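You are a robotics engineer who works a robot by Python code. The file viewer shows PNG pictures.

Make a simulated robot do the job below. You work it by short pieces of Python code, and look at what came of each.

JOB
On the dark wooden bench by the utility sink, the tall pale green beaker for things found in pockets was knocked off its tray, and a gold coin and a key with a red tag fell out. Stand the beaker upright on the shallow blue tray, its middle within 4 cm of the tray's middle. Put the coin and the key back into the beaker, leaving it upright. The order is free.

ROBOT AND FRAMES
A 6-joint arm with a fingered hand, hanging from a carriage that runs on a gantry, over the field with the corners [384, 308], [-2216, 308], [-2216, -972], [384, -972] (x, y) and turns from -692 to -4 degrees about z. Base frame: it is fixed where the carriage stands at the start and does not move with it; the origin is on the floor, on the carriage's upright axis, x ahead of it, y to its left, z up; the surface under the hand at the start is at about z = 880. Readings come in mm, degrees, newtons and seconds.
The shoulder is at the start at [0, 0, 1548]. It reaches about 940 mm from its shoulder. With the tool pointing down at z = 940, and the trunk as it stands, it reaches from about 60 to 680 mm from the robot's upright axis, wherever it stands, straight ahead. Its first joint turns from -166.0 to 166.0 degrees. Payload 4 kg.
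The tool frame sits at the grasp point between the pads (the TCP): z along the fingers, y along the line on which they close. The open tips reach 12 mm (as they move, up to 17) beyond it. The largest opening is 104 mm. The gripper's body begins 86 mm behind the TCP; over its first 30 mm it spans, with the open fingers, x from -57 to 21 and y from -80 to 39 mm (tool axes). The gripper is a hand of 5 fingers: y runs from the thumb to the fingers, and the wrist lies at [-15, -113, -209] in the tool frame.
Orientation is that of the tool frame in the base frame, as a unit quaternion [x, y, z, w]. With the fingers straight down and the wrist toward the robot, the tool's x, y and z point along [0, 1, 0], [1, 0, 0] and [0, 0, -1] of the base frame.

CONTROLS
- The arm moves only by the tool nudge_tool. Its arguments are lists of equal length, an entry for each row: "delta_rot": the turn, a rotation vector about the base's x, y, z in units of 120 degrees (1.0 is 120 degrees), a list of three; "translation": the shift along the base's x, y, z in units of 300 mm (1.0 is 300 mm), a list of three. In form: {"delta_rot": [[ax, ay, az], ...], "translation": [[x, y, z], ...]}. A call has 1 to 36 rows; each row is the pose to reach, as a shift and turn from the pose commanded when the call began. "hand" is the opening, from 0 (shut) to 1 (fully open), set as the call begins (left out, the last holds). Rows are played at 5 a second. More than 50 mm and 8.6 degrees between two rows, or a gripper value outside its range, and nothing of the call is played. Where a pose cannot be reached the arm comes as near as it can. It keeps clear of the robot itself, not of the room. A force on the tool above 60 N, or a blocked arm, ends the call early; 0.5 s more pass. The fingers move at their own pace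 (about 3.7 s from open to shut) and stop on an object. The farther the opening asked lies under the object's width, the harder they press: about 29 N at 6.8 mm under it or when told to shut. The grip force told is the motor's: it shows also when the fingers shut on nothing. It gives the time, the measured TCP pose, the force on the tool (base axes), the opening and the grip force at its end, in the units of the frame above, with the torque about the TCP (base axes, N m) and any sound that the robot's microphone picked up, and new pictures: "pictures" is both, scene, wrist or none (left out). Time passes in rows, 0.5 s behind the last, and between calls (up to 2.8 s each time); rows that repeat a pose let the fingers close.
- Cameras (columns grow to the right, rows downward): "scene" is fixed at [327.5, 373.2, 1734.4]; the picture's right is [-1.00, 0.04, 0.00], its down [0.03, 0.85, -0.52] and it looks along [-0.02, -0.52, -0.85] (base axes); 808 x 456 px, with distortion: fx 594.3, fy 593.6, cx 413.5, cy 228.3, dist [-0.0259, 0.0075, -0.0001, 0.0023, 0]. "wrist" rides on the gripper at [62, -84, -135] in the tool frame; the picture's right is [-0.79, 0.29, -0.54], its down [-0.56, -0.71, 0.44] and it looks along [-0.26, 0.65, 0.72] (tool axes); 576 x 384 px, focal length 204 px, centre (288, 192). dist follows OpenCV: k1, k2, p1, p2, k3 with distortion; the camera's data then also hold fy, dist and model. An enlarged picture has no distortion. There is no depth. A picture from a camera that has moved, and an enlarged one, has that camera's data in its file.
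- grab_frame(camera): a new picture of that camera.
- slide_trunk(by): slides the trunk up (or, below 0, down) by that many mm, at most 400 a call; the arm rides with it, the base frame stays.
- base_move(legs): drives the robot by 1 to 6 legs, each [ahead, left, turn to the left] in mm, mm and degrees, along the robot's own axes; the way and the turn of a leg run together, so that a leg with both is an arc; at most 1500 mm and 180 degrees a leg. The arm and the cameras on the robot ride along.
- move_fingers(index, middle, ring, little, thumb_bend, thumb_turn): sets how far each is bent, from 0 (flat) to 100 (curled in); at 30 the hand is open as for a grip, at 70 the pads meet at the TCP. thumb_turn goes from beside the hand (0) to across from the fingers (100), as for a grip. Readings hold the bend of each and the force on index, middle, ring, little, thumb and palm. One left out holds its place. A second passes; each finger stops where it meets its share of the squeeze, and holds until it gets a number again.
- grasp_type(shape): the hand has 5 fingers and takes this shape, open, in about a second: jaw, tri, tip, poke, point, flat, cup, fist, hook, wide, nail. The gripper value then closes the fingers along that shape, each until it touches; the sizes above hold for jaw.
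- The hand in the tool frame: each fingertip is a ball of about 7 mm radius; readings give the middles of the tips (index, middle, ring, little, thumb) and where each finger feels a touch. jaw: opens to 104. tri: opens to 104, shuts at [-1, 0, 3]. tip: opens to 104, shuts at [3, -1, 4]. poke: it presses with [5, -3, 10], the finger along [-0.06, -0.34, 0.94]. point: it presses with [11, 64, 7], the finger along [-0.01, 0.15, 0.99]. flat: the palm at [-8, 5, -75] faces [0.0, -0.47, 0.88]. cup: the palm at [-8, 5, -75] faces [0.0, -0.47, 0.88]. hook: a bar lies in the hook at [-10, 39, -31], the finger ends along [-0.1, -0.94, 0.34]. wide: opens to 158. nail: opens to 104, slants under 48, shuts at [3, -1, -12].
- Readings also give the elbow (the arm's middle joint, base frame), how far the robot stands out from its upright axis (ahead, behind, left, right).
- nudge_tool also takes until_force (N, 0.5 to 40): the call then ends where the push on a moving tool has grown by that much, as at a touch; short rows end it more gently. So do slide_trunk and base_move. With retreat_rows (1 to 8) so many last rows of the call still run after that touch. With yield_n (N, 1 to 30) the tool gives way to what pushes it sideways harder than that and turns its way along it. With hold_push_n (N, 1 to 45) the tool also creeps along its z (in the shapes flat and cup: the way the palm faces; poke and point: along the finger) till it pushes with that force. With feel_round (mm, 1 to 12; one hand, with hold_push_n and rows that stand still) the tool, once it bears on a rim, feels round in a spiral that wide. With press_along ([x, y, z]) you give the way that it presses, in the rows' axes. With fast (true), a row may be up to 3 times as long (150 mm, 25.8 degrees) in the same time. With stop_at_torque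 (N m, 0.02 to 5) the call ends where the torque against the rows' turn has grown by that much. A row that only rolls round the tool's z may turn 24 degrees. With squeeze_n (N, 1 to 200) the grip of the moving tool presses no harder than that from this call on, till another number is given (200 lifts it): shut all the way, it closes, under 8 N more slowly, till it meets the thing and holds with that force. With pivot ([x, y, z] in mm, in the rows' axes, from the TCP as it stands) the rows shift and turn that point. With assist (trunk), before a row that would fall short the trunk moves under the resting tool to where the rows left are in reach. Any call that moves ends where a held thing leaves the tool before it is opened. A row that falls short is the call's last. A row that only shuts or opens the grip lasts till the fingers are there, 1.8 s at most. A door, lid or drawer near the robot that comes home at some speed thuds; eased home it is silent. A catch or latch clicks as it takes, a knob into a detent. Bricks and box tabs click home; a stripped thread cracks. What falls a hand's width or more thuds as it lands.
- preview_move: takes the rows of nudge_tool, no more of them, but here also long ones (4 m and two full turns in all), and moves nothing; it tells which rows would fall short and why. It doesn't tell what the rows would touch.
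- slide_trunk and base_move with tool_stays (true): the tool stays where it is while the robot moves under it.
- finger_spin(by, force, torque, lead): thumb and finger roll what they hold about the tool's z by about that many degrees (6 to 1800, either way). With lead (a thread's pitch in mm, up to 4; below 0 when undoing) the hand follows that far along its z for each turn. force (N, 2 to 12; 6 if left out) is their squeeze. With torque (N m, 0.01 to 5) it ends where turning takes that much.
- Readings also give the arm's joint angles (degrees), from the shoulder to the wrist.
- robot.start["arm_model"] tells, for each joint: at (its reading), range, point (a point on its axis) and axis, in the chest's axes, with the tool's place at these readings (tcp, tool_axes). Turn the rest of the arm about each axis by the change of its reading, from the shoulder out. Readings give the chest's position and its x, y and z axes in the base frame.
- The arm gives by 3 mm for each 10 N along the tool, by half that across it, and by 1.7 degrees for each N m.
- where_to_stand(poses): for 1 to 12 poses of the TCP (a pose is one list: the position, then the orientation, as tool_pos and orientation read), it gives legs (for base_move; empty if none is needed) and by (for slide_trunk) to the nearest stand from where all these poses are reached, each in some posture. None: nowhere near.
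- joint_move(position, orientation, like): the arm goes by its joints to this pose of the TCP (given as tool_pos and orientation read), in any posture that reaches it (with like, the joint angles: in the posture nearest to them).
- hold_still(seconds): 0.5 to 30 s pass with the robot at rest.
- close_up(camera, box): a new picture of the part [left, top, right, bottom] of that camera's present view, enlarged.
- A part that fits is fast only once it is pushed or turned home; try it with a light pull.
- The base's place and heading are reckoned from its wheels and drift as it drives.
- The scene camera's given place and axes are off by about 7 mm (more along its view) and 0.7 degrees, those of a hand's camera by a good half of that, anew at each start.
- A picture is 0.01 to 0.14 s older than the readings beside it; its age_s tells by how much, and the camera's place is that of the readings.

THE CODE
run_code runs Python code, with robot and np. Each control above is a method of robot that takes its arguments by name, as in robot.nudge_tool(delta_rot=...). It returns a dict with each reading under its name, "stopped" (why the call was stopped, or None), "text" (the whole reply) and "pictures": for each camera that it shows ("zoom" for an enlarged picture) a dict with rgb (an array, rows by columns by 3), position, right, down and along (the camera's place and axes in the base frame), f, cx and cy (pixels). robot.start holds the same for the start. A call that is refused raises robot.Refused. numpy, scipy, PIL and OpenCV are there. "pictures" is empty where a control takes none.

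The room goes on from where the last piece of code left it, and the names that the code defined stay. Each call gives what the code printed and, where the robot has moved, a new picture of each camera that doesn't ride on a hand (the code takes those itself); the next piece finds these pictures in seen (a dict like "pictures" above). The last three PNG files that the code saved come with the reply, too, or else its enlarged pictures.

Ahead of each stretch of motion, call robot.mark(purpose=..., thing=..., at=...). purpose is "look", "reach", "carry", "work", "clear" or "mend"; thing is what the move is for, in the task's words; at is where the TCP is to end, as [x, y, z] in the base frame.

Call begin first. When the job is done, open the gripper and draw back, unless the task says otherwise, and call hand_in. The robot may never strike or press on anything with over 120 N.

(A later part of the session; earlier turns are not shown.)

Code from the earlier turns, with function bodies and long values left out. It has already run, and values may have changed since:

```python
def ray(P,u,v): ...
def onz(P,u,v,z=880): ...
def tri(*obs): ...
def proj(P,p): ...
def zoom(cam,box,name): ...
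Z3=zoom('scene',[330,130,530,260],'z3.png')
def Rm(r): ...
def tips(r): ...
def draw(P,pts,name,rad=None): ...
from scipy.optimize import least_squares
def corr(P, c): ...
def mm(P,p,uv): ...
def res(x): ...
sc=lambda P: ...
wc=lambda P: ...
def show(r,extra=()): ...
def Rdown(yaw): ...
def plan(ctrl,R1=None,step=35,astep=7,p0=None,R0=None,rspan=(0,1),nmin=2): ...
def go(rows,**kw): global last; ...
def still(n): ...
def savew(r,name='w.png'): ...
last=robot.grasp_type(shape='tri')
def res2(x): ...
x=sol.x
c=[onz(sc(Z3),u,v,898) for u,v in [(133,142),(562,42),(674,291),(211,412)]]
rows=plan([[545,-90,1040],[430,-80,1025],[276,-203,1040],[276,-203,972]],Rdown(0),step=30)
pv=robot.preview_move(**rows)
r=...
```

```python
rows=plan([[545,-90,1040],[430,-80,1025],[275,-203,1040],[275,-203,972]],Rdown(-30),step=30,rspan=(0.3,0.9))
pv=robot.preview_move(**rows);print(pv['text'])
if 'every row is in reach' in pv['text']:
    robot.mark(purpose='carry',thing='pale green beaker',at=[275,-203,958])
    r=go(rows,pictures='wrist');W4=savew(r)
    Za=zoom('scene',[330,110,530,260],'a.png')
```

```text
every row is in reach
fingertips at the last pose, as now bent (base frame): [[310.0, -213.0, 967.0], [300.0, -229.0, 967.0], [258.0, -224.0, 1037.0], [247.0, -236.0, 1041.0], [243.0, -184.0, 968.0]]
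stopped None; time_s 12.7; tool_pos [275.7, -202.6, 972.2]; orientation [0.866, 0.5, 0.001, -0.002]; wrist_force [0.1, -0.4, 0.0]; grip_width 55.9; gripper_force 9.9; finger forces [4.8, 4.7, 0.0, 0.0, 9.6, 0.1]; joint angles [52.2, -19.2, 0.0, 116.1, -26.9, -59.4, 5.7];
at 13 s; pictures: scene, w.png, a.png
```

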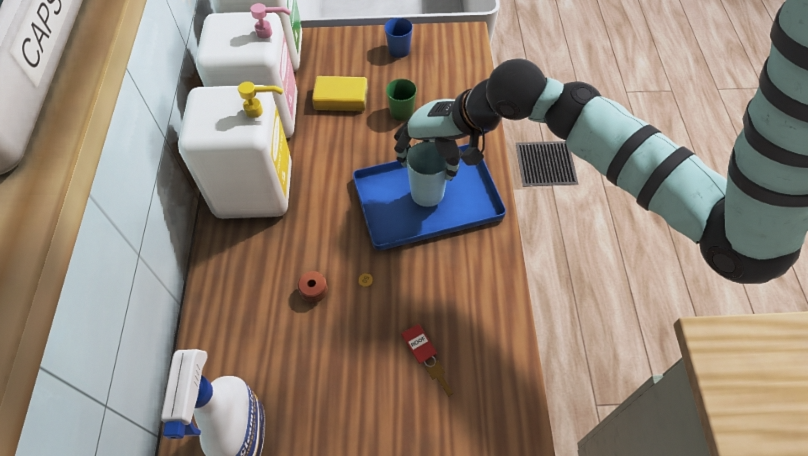

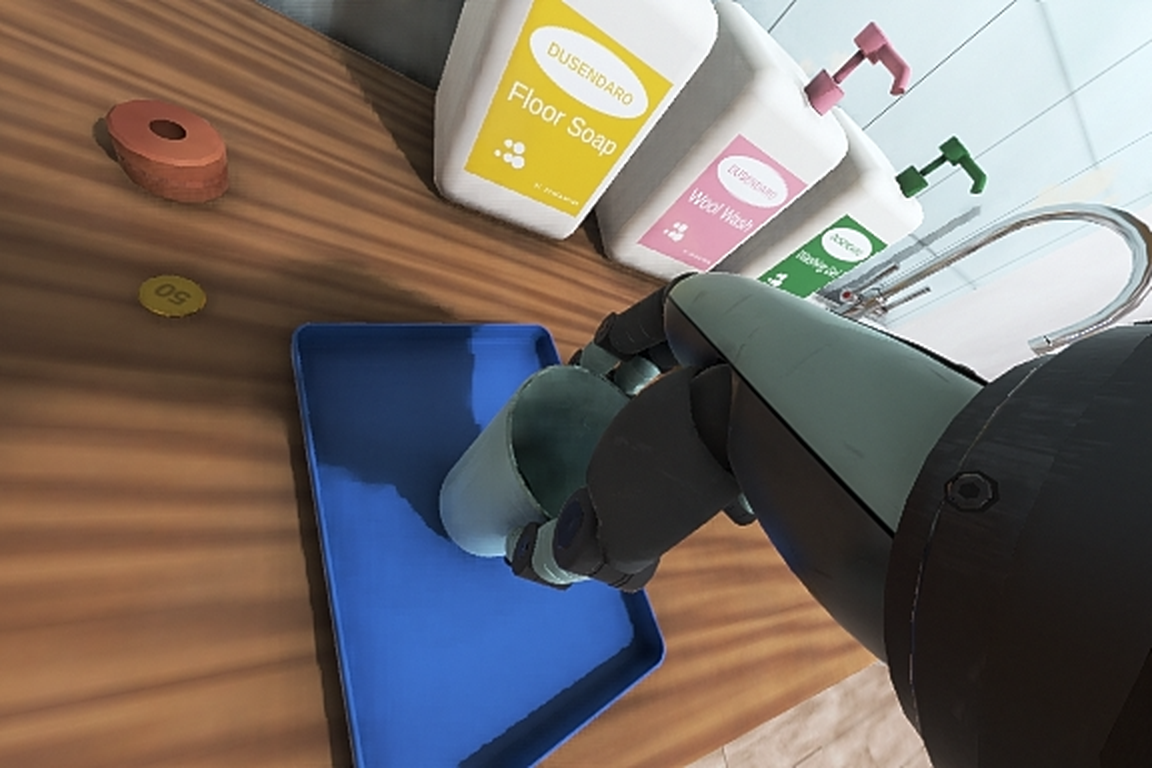

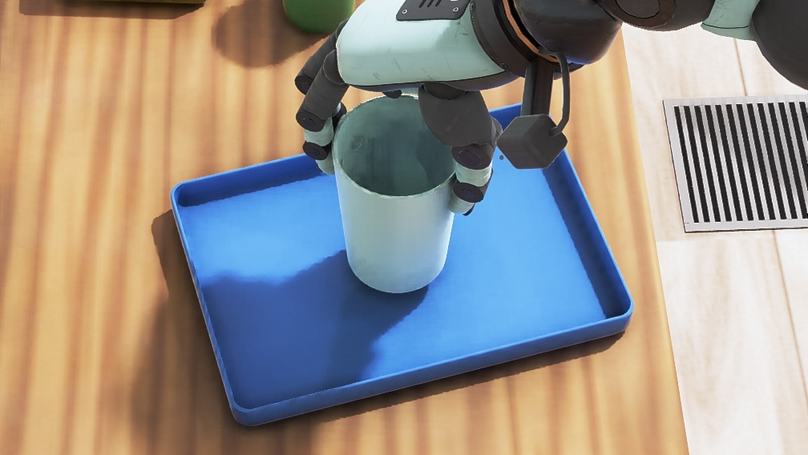

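```python
Ze=zoom('wrist',[30,35,150,175],'b.png')
rows=dict(translation=[[0,0,-d/300] for d in (4,8,10,12,13.5,15,16.5,18,19.5)],delta_rot=[[0,0,0]]*9)
r=go(rows,until_force=2.5,pictures='wrist');W5=savew(r)
Za=zoom('scene',[330,110,530,260],'a.png')
```

```text
stopped stopped in row 7: the force on the tool changed by as much as was asked; the commanded pose now lies on the row's line, as far along as the tool got; time_s 14.7; tool_pos [274.8, -201.6, 958.1]; orientation [0.867, 0.499, 0.002, -0.002]; wrist_force [-0.7, -0.5, 1.1]; grip_width 55.6; gripper_force 10.0; finger forces [4.7, 4.9, 0.1, 0.0, 9.6, 0.1]; joint angles [51.3, -19.3, 0.0, 113.6, -24.0, -57.0, 3.4];
at 15 s; pictures: scene, b.png, w.png, a.png
```

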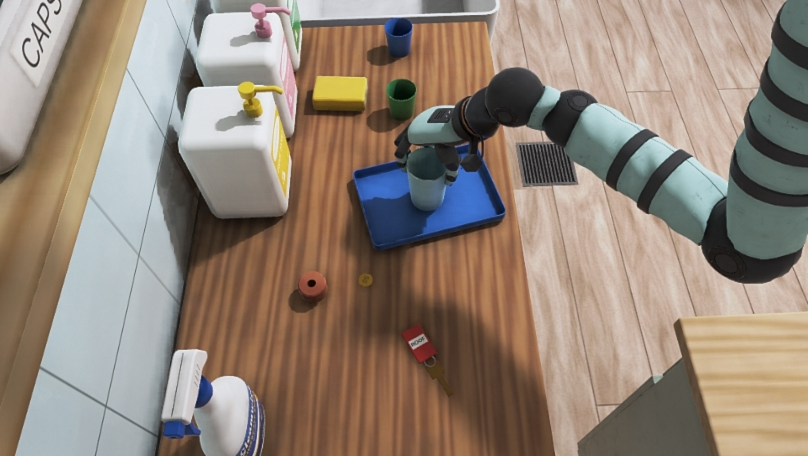

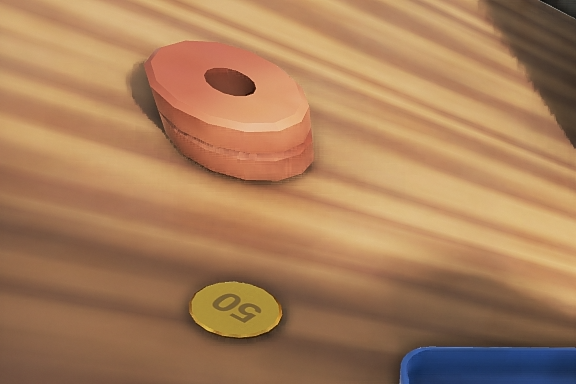

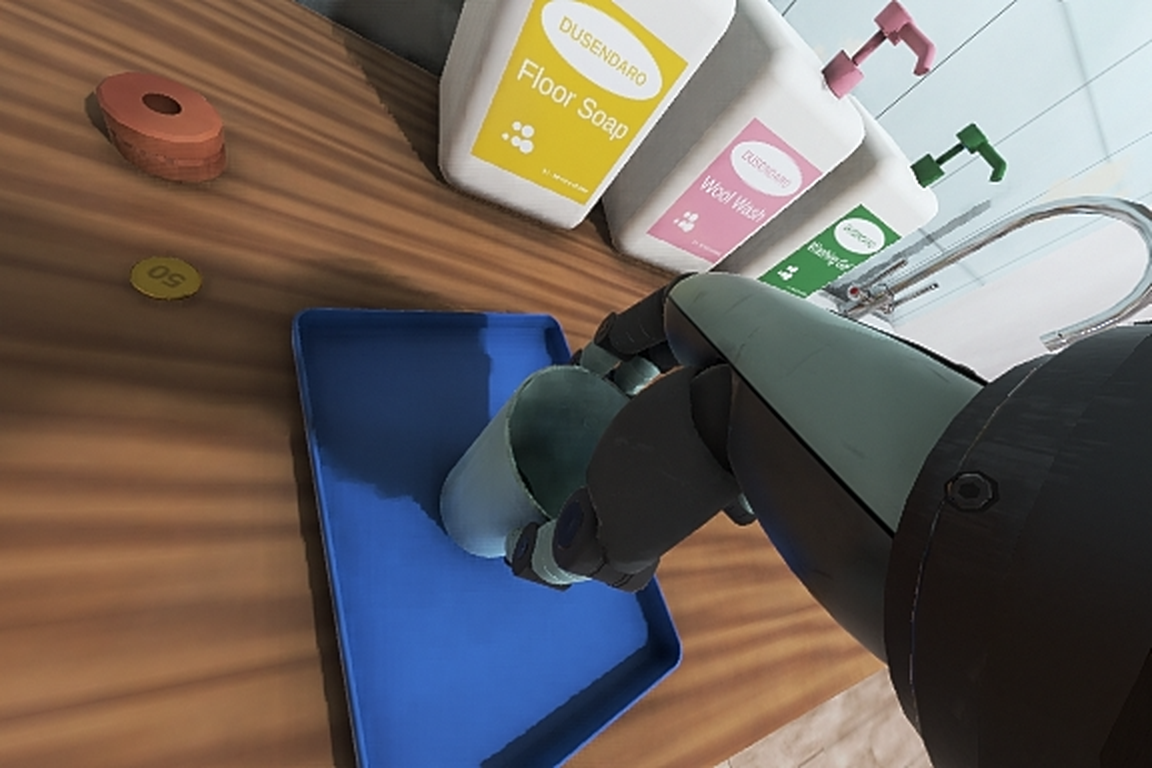

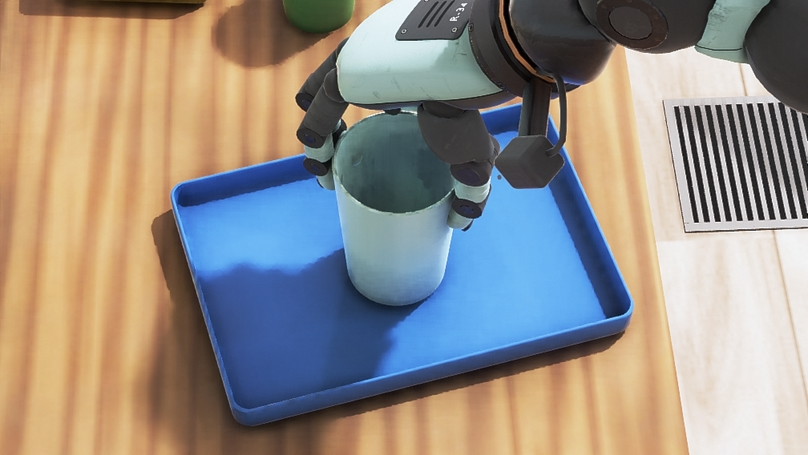

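```python
robot.mark(purpose='clear',thing='pale green beaker',at=[280,-193,1008])
rows=plan([[275,-202,990],[280,-193,1008]],None,step=18)
rows={k:still(5)[k]+rows[k] for k in rows}
r=go(rows,hand=0.9,pictures='wrist');W6=savew(r)
Za=zoom('scene',[330,110,530,260],'a.png')
Zf=zoom('scene',[316,252,416,308],'b.png')
```

```text
stopped None; time_s 18.1; tool_pos [279.6, -193.6, 1007.3]; orientation [0.867, 0.499, 0.002, -0.002]; wrist_force [-0.4, 0.4, -0.1]; grip_width 94.1; gripper_force 0.1; finger forces [0.1, 0.0, 0.1, 0.0, 0.1, 0.0]; joint angles [51.2, -18.9, 0.0, 122.5, -31.8, -65.3, 12.3];
at 18 s; pictures: scene, w.png, a.png, b.png
```

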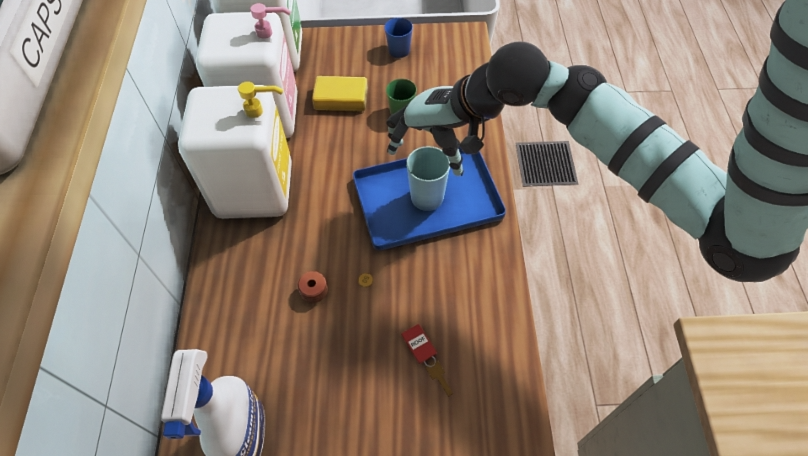

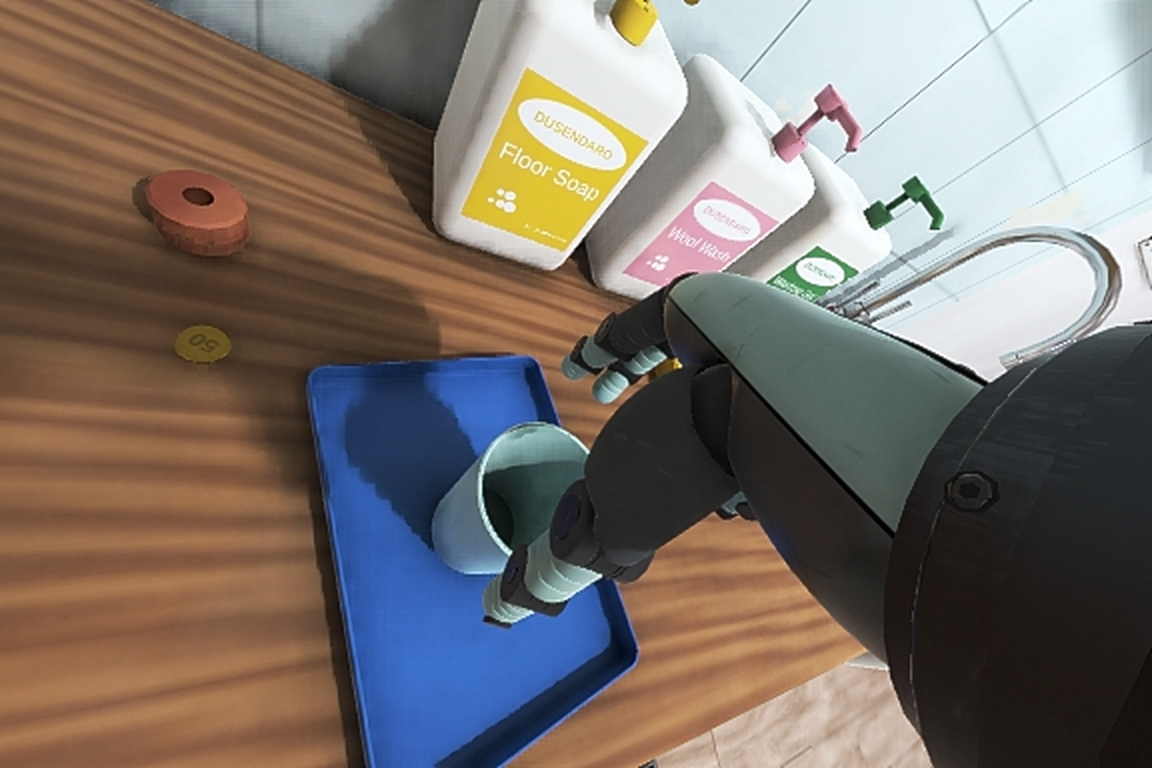

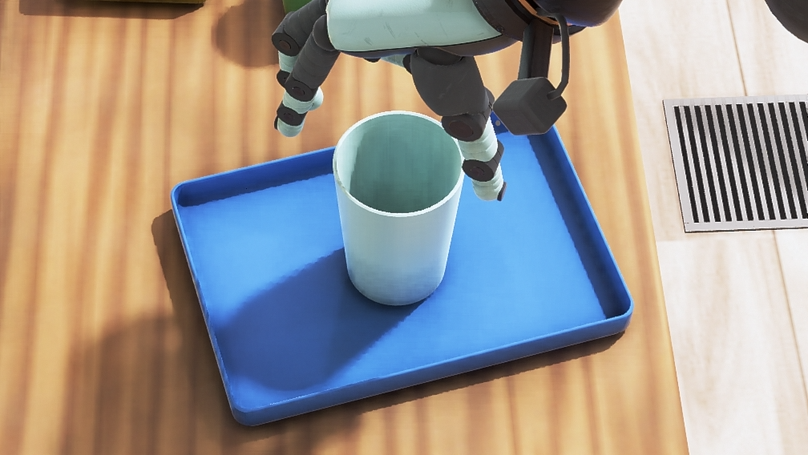

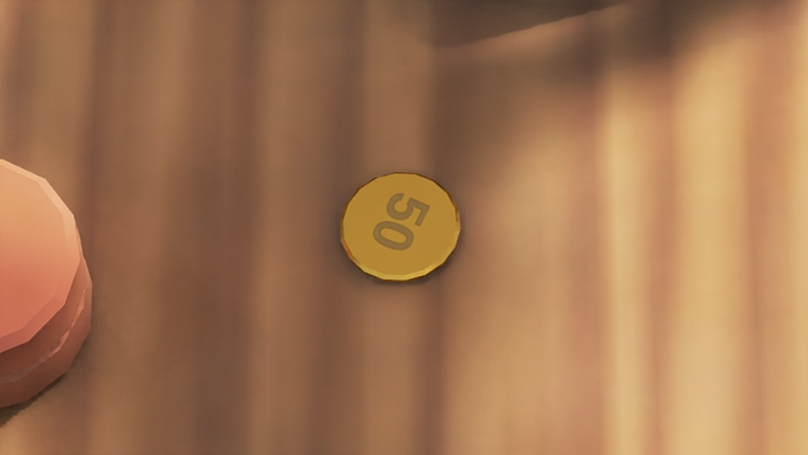

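```python
ZB=Za
print('coin',onz(sc(Zf),400.5,226,881),np.linalg.norm(onz(sc(Zf),340,228,881)-onz(sc(Zf),461,224,881)),onz(wc(Ze),236,309,881),onz(wc(W6),202/2-.25,343/2-.25,881))
print('rim',onz(sc(ZB),399,162,976))
robot.mark(purpose='reach',thing='gold coin',at=[382,-52,884])
last=robot.grasp_type(shape='nail');show(last,('fingertips','bend'))
rows=plan([[330,-110,1015],[382,-52,990],[382,-52,915]],Rdown(-10),step=30)
pv=robot.preview_move(**rows);print(pv['text'])
if 'every row is in reach' in pv['text']:
    r=go(rows,hand=0.33,pictures='wrist');W7=savew(r);print(r['fingertips'],tips(r))
    Za=zoom('scene',[306,232,426,308],'a.png')
    Zg=zoom('wrist',[200,170,350,300],'b.png')
```

```text
coin [382.36 -47.56 881.  ] 24.006905063033482 [384.53 -46.65 881.  ] [384.38 -46.75 881.  ]
rim [ 275.42 -204.52  976.  ]
stopped None; time_s 19.0; tool_pos [279.7, -193.8, 1007.1]; orientation [0.867, 0.499, 0.002, -0.002]; wrist_force [-0.2, 0.2, 0.5]; grip_width 102.1; gripper_force 0.1; finger forces [0.1, 0.1, 0.1, 0.1, 0.0, 0.0]; joint angles [51.3, -18.9, 0.0, 122.4, -32.0, -65.3, 12.5]; fingertips [[10.6, 55.5, 4.1], [-10.3, -3.7, -42.9], [-25.7, -7.3, -56.4], [-41.8, -9.7, -60.7], [-0.6, -59.8, 1.3]]; bend [32.0, 91.0, 95.0, 96.0, 30.0, 98.0]; 
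every row is in reach
fingertips at the last pose, as now bent (base frame): [[438.0, -51.0, 911.0], [376.0, -61.0, 958.0], [371.0, -76.0, 971.0], [365.0, -92.0, 977.0], [324.0, -42.0, 913.0]]
stopped None; time_s 21.5; tool_pos [381.0, -51.9, 913.7]; orientation [0.765, 0.644, 0.0, 0.002]; wrist_force [0.6, -0.3, 0.3]; grip_width 33.5; gripper_force 0.1; finger forces [0.1, 0.0, 0.1, 0.1, 0.1, 0.0]; joint angles [10.0, -13.5, 0.0, 101.3, -0.1, -50.7, -0.1]; 
[[7.5, 23.5, -12.4], [-9.9, -4.1, -46.5], [-25.8, -6.7, -55.3], [-41.8, -9.7, -60.7], [-0.4, -24.3, -13.2]] [[405.4  -48.48 926.15]
 [375.15 -60.81 960.21]
 [369.86 -76.01 969.05]
 [364.16 -91.25 974.48]
 [356.95 -48.11 926.83]]
at 21 s; pictures: scene, w.png, a.png, b.png
```

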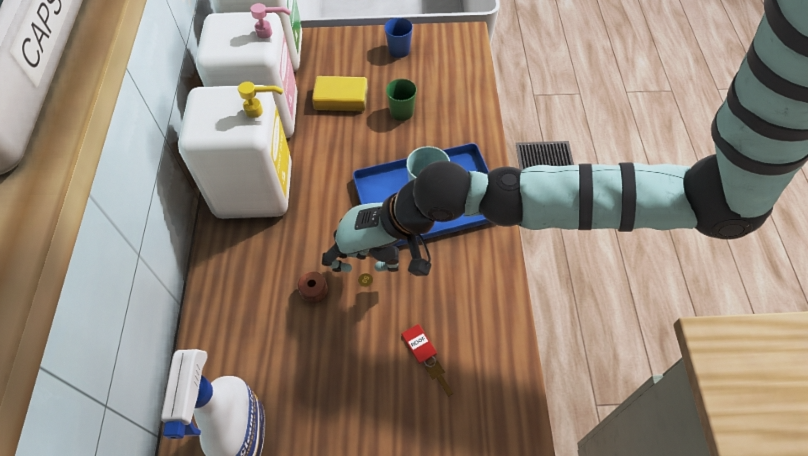

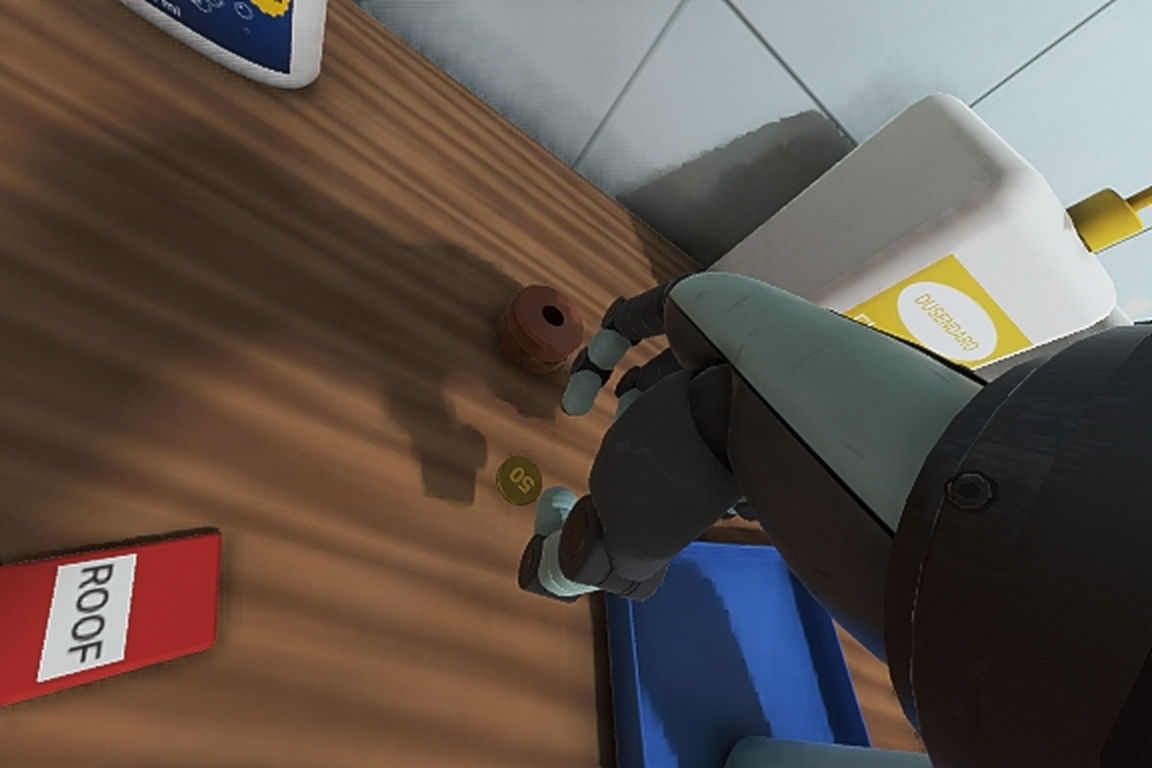

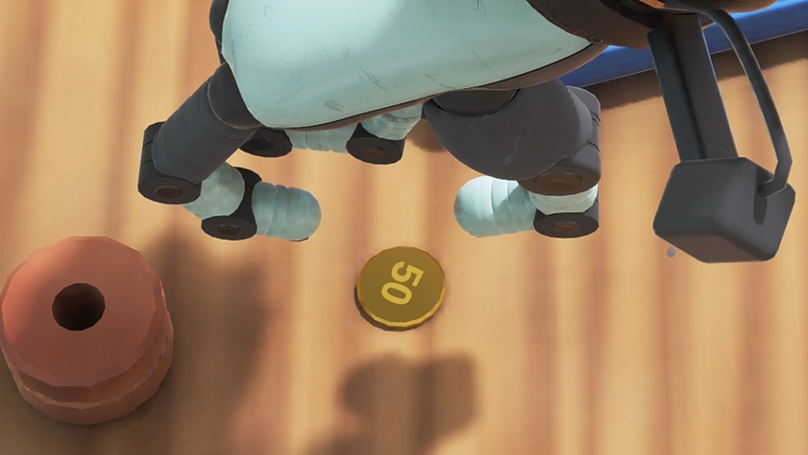

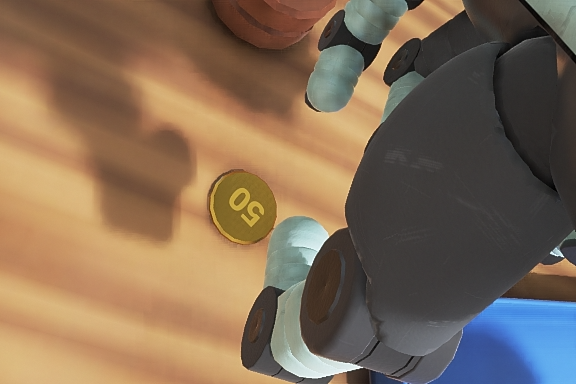

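```python
T7=tips(last);Zh=Za
Zk=zoom('wrist',[0,240,150,370],'c.png')
def res3(x):
    cs,cw=x[:6],x[6:12];zt=x[12];sp=x[15:18];coin=np.array([*x[13:15],zt+2.5])
    R=[res2(x[:25])*0.6]
    R+=[mm(corr(Ze,cw),sp,(230,82))/1,mm(corr(Ze,cw),coin,(236,309))/1]
    R+=[mm(corr(Zg,cw),coin,(244,206))/.4,mm(corr(Zh,cs),coin,(401.5,286))/.4]
    R+=[mm(corr(Zh,cs),T7[0],(293,214))/.7,mm(corr(Zh,cs),T7[4],(483,206))/.7]
    R+=[mm(corr(Zg,cw),T7[0],(329,91))/.7,mm(corr(Zg,cw),T7[4],(299,243))/.7]
    return np.concatenate(R)
sol=least_squares(res3,x);x=sol.x
print(x[:6],x[6:12],x[12:],sol.cost);print(sol.fun[-16:])
CS,CW=x[:6],x[6:12]
tf=lambda p:(p-np.array(last['tool_pos']))@Rm(last)
for n,a,b in [('pip',(sc(Zh),168,192),(wc(W7),304.5,156)),('dip',(sc(Zh),228,230),(wc(Zg),331,30)),('mpip',(sc(Zh),262,148),(wc(Zg),403,60))]:
    p,e=tri(a,b);print(n,p,tf(p),e)
```

```text
[10.71  0.96 -6.28 -0.33 -0.16  0.38] [ 5.47  1.91 -4.12  0.18 -0.11 -0.38] [877.56 382.19 -49.28 464.35 -33.72 906.88 551.28 -39.7   95.64  35.19
  28.41 545.52 -96.56] 27.170908433616944
[ 1.53  1.27  1.32  1.57  0.59 -0.03 -0.46  0.    1.59 -0.39  0.77 -0.09
  1.28 -0.79  1.14  2.1 ]
pip [435.11 -41.73 951.64] [ 19.15  51.7  -37.83] [np.float64(0.6608354327877731), np.float64(0.660835432787713)]
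dip [422.7  -42.66 929.46] [ 16.17  39.56 -15.69] [np.float64(0.028078383910293887), np.float64(0.028078383910400254)]
mpip [412.71 -59.17 943.66] [ -1.84  32.58 -29.85] [np.float64(0.7078315410778963), np.float64(0.7078315410779611)]
at 21 s; pictures: c.png
```

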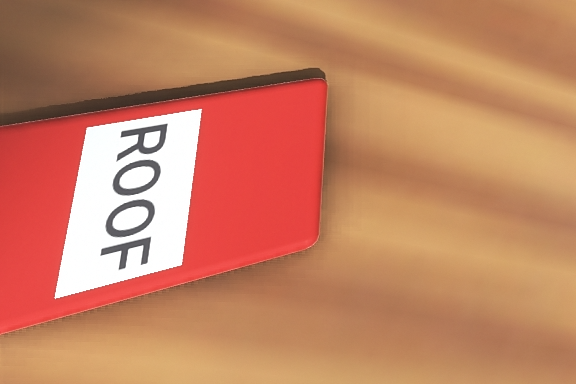

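```python
robot.mark(purpose='reach',thing='gold coin',at=[380.5,-52.5,874])
rows=plan([[380.4,-52.5,881]],Rdown(-25),step=12,astep=6,rspan=(0,0.8))
r=go(rows,pictures='wrist');print(tips(r)[[0,4]].mean(0))
Za=zoom('scene',[306,232,426,308],'a.png')
Zg2=zoom('wrist',[220,170,340,280],'b.png')
```

```text
stopped None; time_s 22.7; tool_pos [381.3, -52.4, 883.4]; orientation [0.842, 0.54, -0.001, -0.003]; wrist_force [0.9, -1.4, -0.2]; grip_width 33.5; gripper_force 0.0; finger forces [0.1, 0.0, 0.0, 0.0, 0.0, 0.0]; joint angles [-2.5, -11.5, 0.0, 93.9, 23.3, -46.5, 5.2]; 
[382.48 -49.06 896.21]
at 23 s; pictures: scene, a.png, b.png
```

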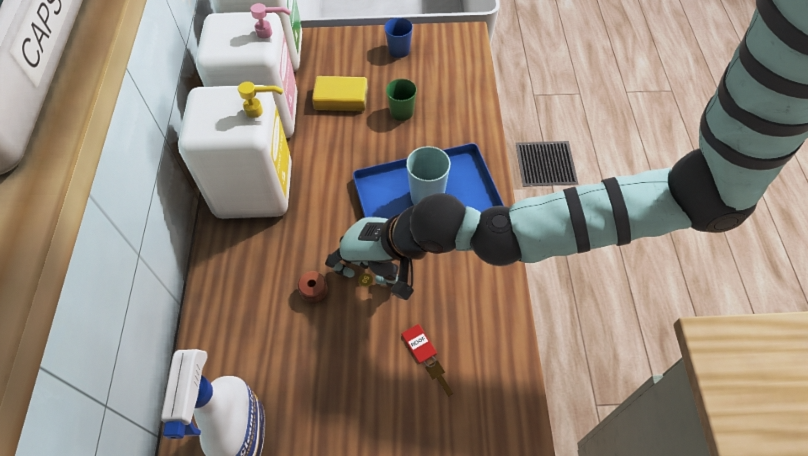

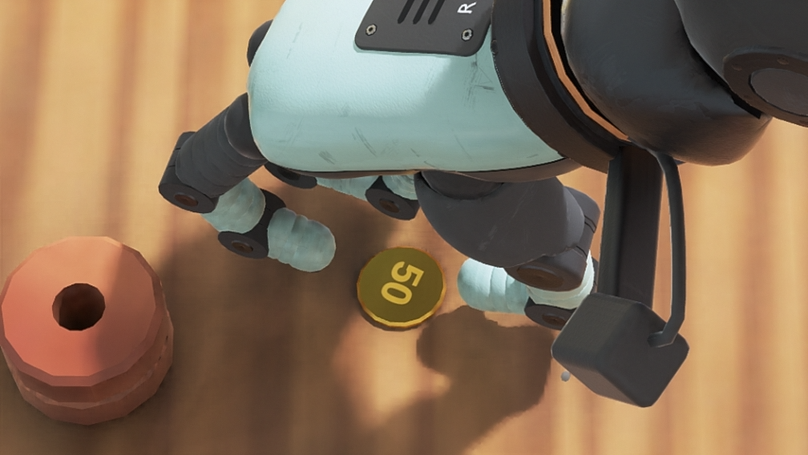

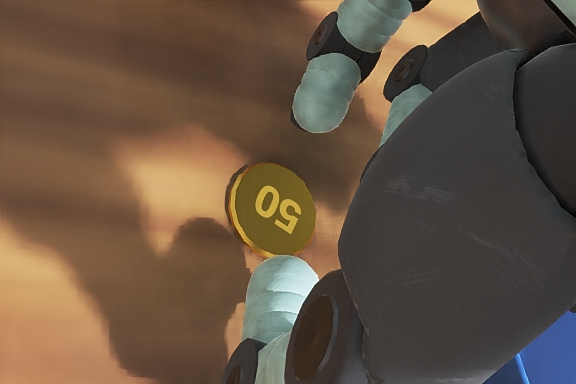

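```python
rows=dict(translation=[[-0.4/300,-0.5/300,-d/300] for d in (2,4,5.5,7,8.5,10,11.5,13)],delta_rot=[[0,0,0]]*8)
r=go(rows,until_force=3);print(tips(r)[[0,4]].mean(0));print(r['text'])
Za=zoom('scene',[306,232,426,308],'a.png')
Zg2=zoom('wrist',[220,170,340,280],'b.png')
```

```text
stopped stopped in row 7: the force on the tool changed by as much as was asked; the commanded pose now lies on the row's line, as far along as the tool got; time_s 24.6; tool_pos [382.1, -53.3, 875.4]; orientation [0.842, 0.54, -0.001, -0.002]; wrist_force [-0.7, -0.2, 1.2]; grip_width 33.4; gripper_force 0.0; finger forces [0.9, 0.0, 0.0, 0.0, 0.2, 0.1]; joint angles [-2.1, -11.2, 0.0, 92.2, 22.3, -45.2, 5.8]; 
[383.27 -49.94 888.2 ]
time_s: 24.6
tool_pos: [382.1, -53.3, 875.4]
orientation: [0.842, 0.54, -0.001, -0.002]
wrist_force: [-0.7, -0.2, 1.2]
moment: [0.02, -0.03, -0.02]
grip_width: 33.4
gripper_force: 0.0
shape: nail
bend: [69.0, 93.0, 95.0, 96.0, 50.0, 100.0]
finger forces: [0.9, 0.0, 0.0, 0.0, 0.2, 0.1]
fingertips: [[7.5, 23.5, -12.4], [-9.9, -4.1, -46.5], [-25.8, -6.7, -55.3], [-41.8, -9.7, -60.7], [-0.4, -24.3, -13.2]]
touch: [[11.9, 18.8, -5.3], -, -, -, -]
joint angles: [-2.1, -11.2, 0.0, 92.2, 22.3, -45.2, 5.8]
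elbow: [-36.6, -1.2, 1173.5]
joints allow a turn about the tool's z of: [50.0, -150.0]
trunk travel left (down, up): [-498.0, 100.0]
robot x, y, heading: [-0.3, 1.2, 0.2]
stands out: [447.0, 95.0, 94.0, 120.0]
chest position: [0.2, 0.1, 1547.4]
chest axes: [[1.0, 0.0, 0.0], [0.0, 1.0, 0.0], [0.0, 0.0, 1.0]]
stopped in row 7: the force on the tool changed by as much as was asked; the commanded pose now lies on the row's line, as far along as the tool got
at 25 s; pictures: scene, a.png, b.png
```

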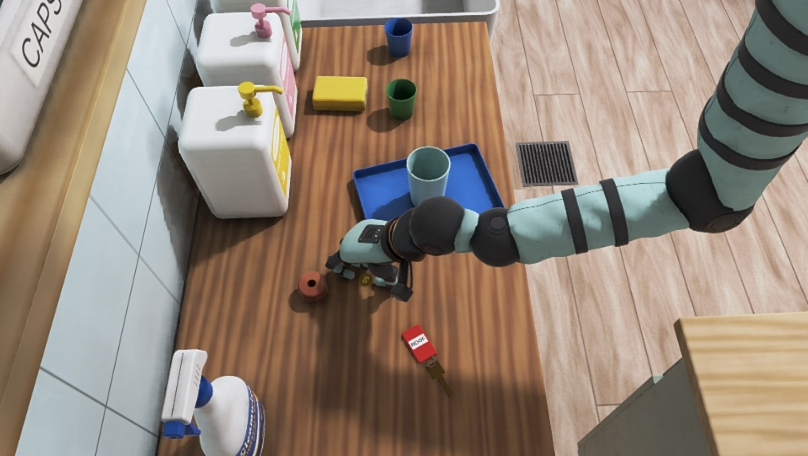

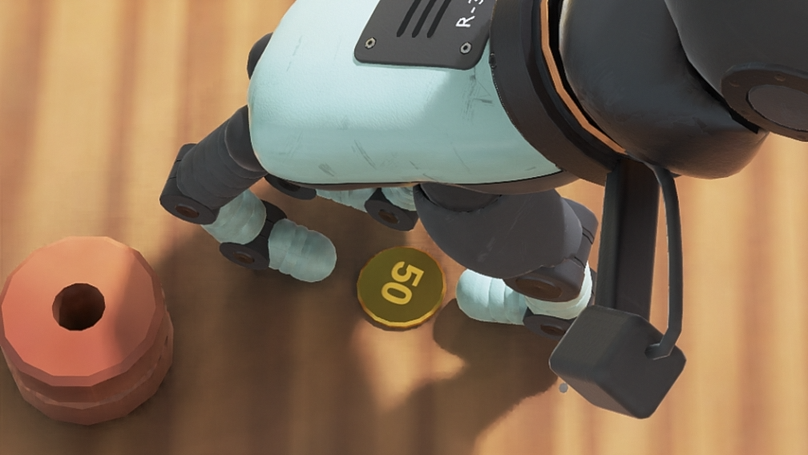

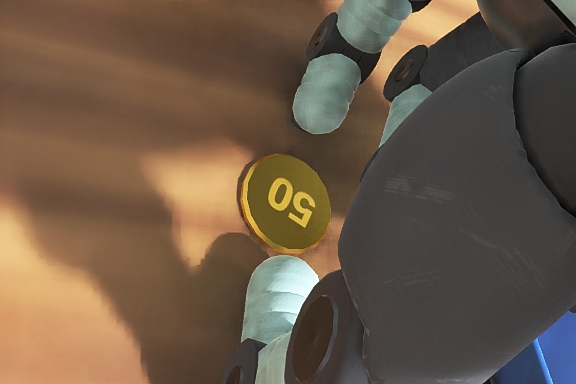

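```python
r=go(still(8),hand=0,squeeze_n=5,hold_push_n=3);print(r['text'])
Za=zoom('scene',[306,232,426,308],'a.png')
Zg2=zoom('wrist',[220,170,340,280],'b.png')
```

```text
stopped None; time_s 27.1; tool_pos [380.7, -52.1, 874.8]; orientation [0.843, 0.538, -0.001, -0.004]; wrist_force [0.5, -0.2, 3.1]; grip_width 17.2; gripper_force 4.8; finger forces [6.0, 0.0, 0.0, 0.0, 6.5, 0.0]; joint angles [-2.1, -11.3, 0.0, 92.3, 22.3, -45.2, 5.9]; 
time_s: 27.1
tool_pos: [380.7, -52.1, 874.8]
orientation: [0.843, 0.538, -0.001, -0.004]
wrist_force: [0.5, -0.2, 3.1]
mean force: [0.52, -0.08, 2.96]
moment: [0.0, 0.01, -0.02]
grip_width: 17.2
gripper_force: 4.8
shape: nail
bend: [73.0, 99.0, 100.0, 100.0, 50.0, 100.0]
finger forces: [6.0, 0.0, 0.0, 0.0, 6.5, 0.0]
fingertips: [[6.5, 13.2, -11.6], [-10.1, -2.1, -57.4], [-27.2, -4.9, -64.7], [-43.1, -8.3, -69.8], [0.3, -19.5, -12.7]]
touch: [[5.1, 8.9, -6.1], -, -, -, [4.6, -15.3, -5.9]]
joint angles: [-2.1, -11.3, 0.0, 92.3, 22.3, -45.2, 5.9]
elbow: [-34.2, -1.9, 1172.4]
joints allow a turn about the tool's z of: [50.0, -150.0]
trunk travel left (down, up): [-498.0, 100.0]
robot x, y, heading: [-0.3, 1.2, 0.2]
stands out: [439.0, 95.0, 94.0, 119.0]
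chest position: [0.3, 0.1, 1547.4]
chest axes: [[1.0, 0.0, 0.0002], [0.0, 1.0, 0.0], [-0.0002, 0.0, 1.0]]
at 27 s; pictures: scene, a.png, b.png
```

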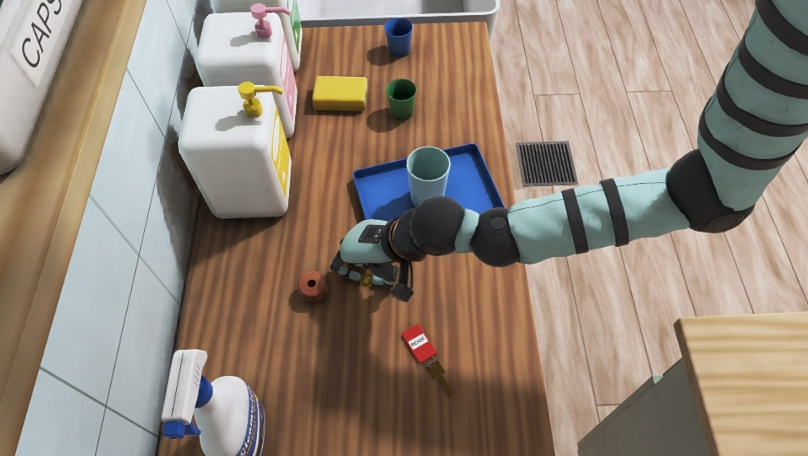

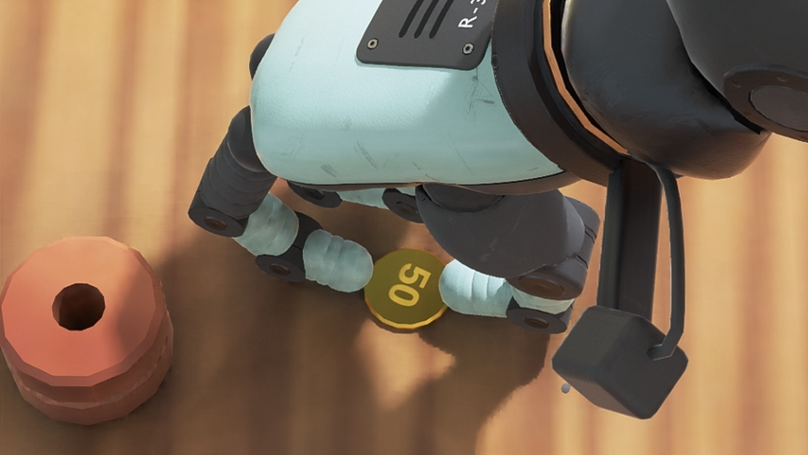

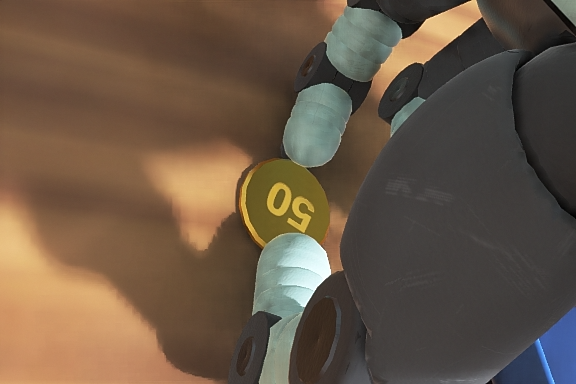

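```python
robot.mark(purpose='carry',thing='gold coin',at=[276,-208,985])
rows=dict(translation=[[0,0,d/300] for d in (4,11,19,27,35)],delta_rot=[[0,0,0]]*5)
r=go(rows);print(r.get('touch'))
Za=zoom('scene',[330,110,530,260],'a.png')
Zg2=zoom('wrist',[220,170,340,280],'b.png')
```

```text
stopped None; time_s 28.5; tool_pos [379.0, -51.9, 908.6]; orientation [0.844, 0.536, 0.0, -0.004]; wrist_force [0.3, -0.8, 0.5]; grip_width 16.5; gripper_force 5.1; finger forces [4.5, 0.1, 0.0, 0.0, 4.6, 0.0]; joint angles [-3.4, -12.2, 0.0, 99.3, 26.7, -50.8, 2.3]; 
[[3.9, 7.9, -5.8], None, None, None, [4.0, -14.5, -4.9]]
at 29 s; pictures: scene, a.png, b.png
```

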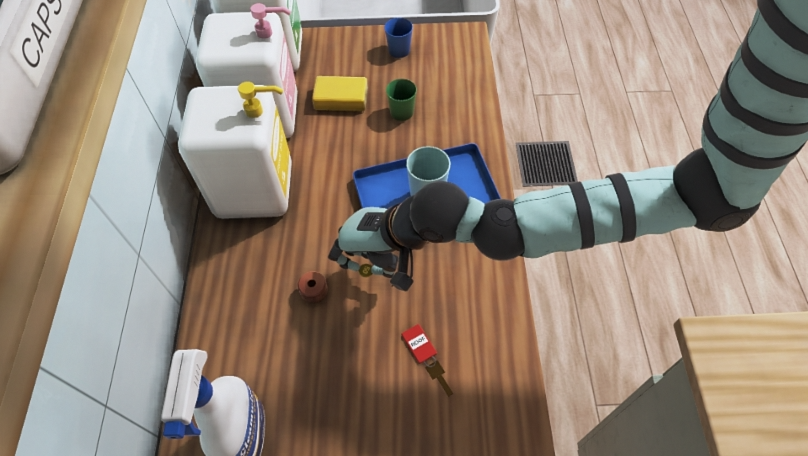

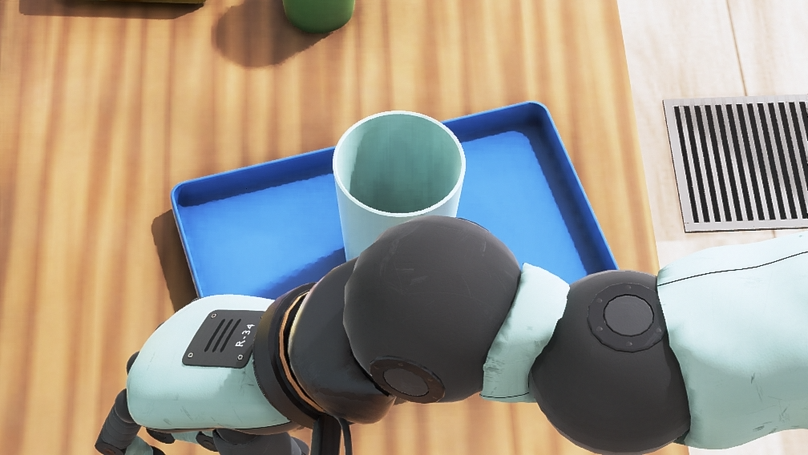

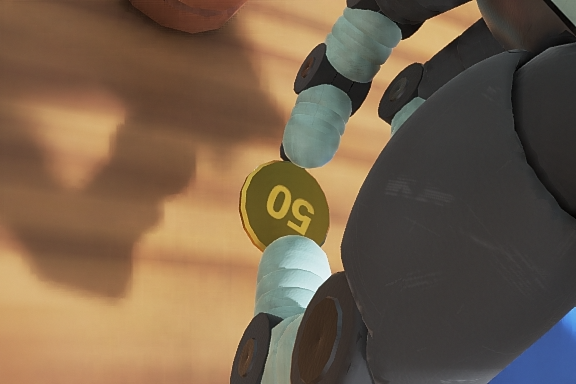

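```python
print('rim',onz(sc(ZB),399,162,977))
rows=plan([[379,-52,1020],[330,-120,1020],[276,-208.5,1015],[276,-208.5,980]],Rdown(-30),step=26)
print(np.array(rows['translation'])*300+last['tool_pos'])
pv=robot.preview_move(**rows);print(pv['text'])
if 'every row is in reach' in pv['text']:
    r=go(rows);print(r.get('touch'))
    Za=zoom('scene',[370,120,490,220],'a.png')
    Zg2=zoom('wrist',[200,160,360,300],'b.png')
```

```text
rim [ 274.09 -205.29  977.  ]
[[ 378.71  -52.31  922.03]
 [ 377.28  -54.33  939.58]
 [ 373.9   -59.15  958.32]
 [ 367.96  -67.69  975.81]
 [ 359.27  -80.34  990.32]
 [ 348.12  -96.81 1000.94]
 [ 335.22 -116.13 1007.48]
 [ 321.62 -136.79 1010.21]
 [ 308.51 -157.01 1009.73]
 [ 296.98 -175.02 1006.74]
 [ 287.85 -189.44 1001.94]
 [ 281.53 -199.56  996.07]
 [ 277.87 -205.46  989.9 ]
 [ 276.32 -207.98  984.25]
 [ 276.   -208.5   980.  ]]
every row is in reach
fingertips at the last pose, as now bent (base frame): [[293.0, -210.0, 992.0], [270.0, -217.0, 1037.0], [260.0, -230.0, 1044.0], [249.0, -243.0, 1049.0], [261.0, -200.0, 993.0]]
stopped None; time_s 31.9; tool_pos [277.1, -209.8, 980.2]; orientation [0.865, 0.501, -0.003, 0.002]; wrist_force [-0.2, 0.2, -0.2]; grip_width 16.5; gripper_force 4.6; finger forces [4.4, 0.0, 0.0, 0.1, 4.4, 0.0]; joint angles [52.6, -18.2, 0.0, 116.8, -27.7, -60.6, 6.0]; 
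[[3.9, 7.9, -5.8], None, None, None, [4.7, -15.6, -5.4]]
at 32 s; pictures: scene, a.png, b.png
```

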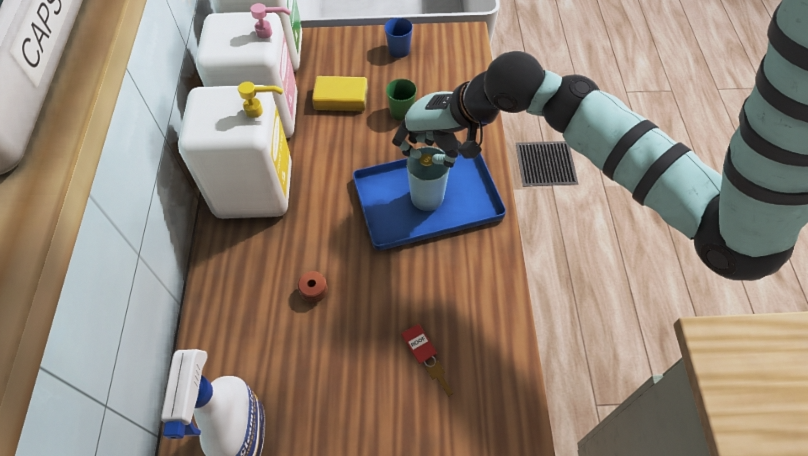

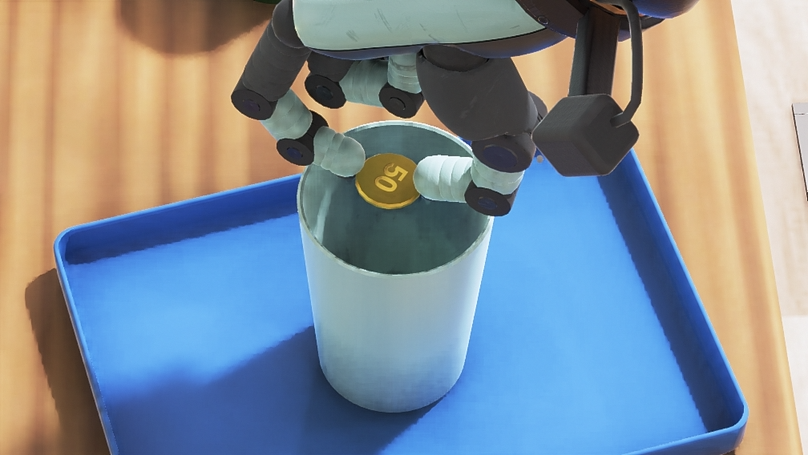

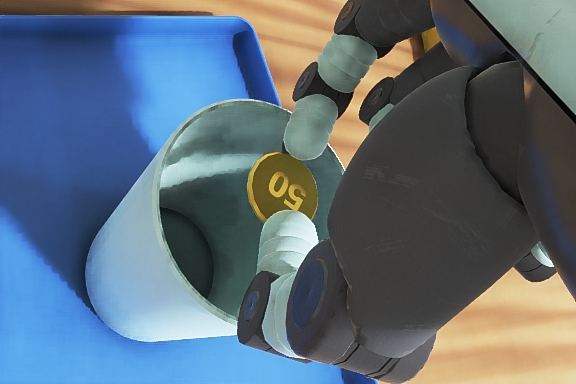

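```python
robot.mark(purpose='clear',thing='gold coin',at=[277,-209,980])
r=go(still(4),hand=0.36);print(r['text'])
Za=zoom('scene',[370,120,490,220],'a.png')
Zg2=zoom('wrist',[200,160,360,300],'b.png')
Zkey=zoom('scene',[370,315,490,405],'c.png')
```

```text
stopped None; time_s 33.6; tool_pos [277.2, -209.7, 980.4]; orientation [0.865, 0.501, -0.003, 0.002]; wrist_force [0.9, 0.6, 0.1]; grip_width 37.5; gripper_force 0.1; finger forces [0.0, 0.0, 0.0, 0.0, 0.1, 0.0]; joint angles [52.5, -18.2, 0.0, 116.9, -27.6, -60.6, 5.9]; 
time_s: 33.6
tool_pos: [277.2, -209.7, 980.4]
orientation: [0.865, 0.501, -0.003, 0.002]
wrist_force: [0.9, 0.6, 0.1]
mean force: [-0.17, 0.1, -0.01]
moment: [0.02, 0.0, 0.0]
grip_width: 37.5
gripper_force: 0.1
shape: nail
bend: [66.0, 93.0, 95.0, 97.0, 44.0, 100.0]
finger forces: [0.0, 0.0, 0.0, 0.0, 0.1, 0.0]
fingertips: [[8.8, 25.0, -12.0], [-9.6, -2.8, -47.8], [-26.4, -7.0, -55.6], [-42.3, -10.2, -62.2], [-0.5, -27.1, -13.4]]
joint angles: [52.5, -18.2, 0.0, 116.9, -27.6, -60.6, 5.9]
elbow: [-51.3, 64.9, 1179.4]
joints allow a turn about the tool's z of: [0.0, 0.0]
trunk travel left (down, up): [-498.0, 100.0]
robot x, y, heading: [-0.3, 1.2, 0.2]
stands out: [343.0, 122.0, 139.0, 275.0]
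chest position: [0.2, 0.1, 1547.4]
chest axes: [[1.0, 0.0, 0.0], [0.0, 1.0, 0.0], [0.0, 0.0, 1.0]]
heard: thud
at 34 s; pictures: scene, a.png, b.png, c.png
```

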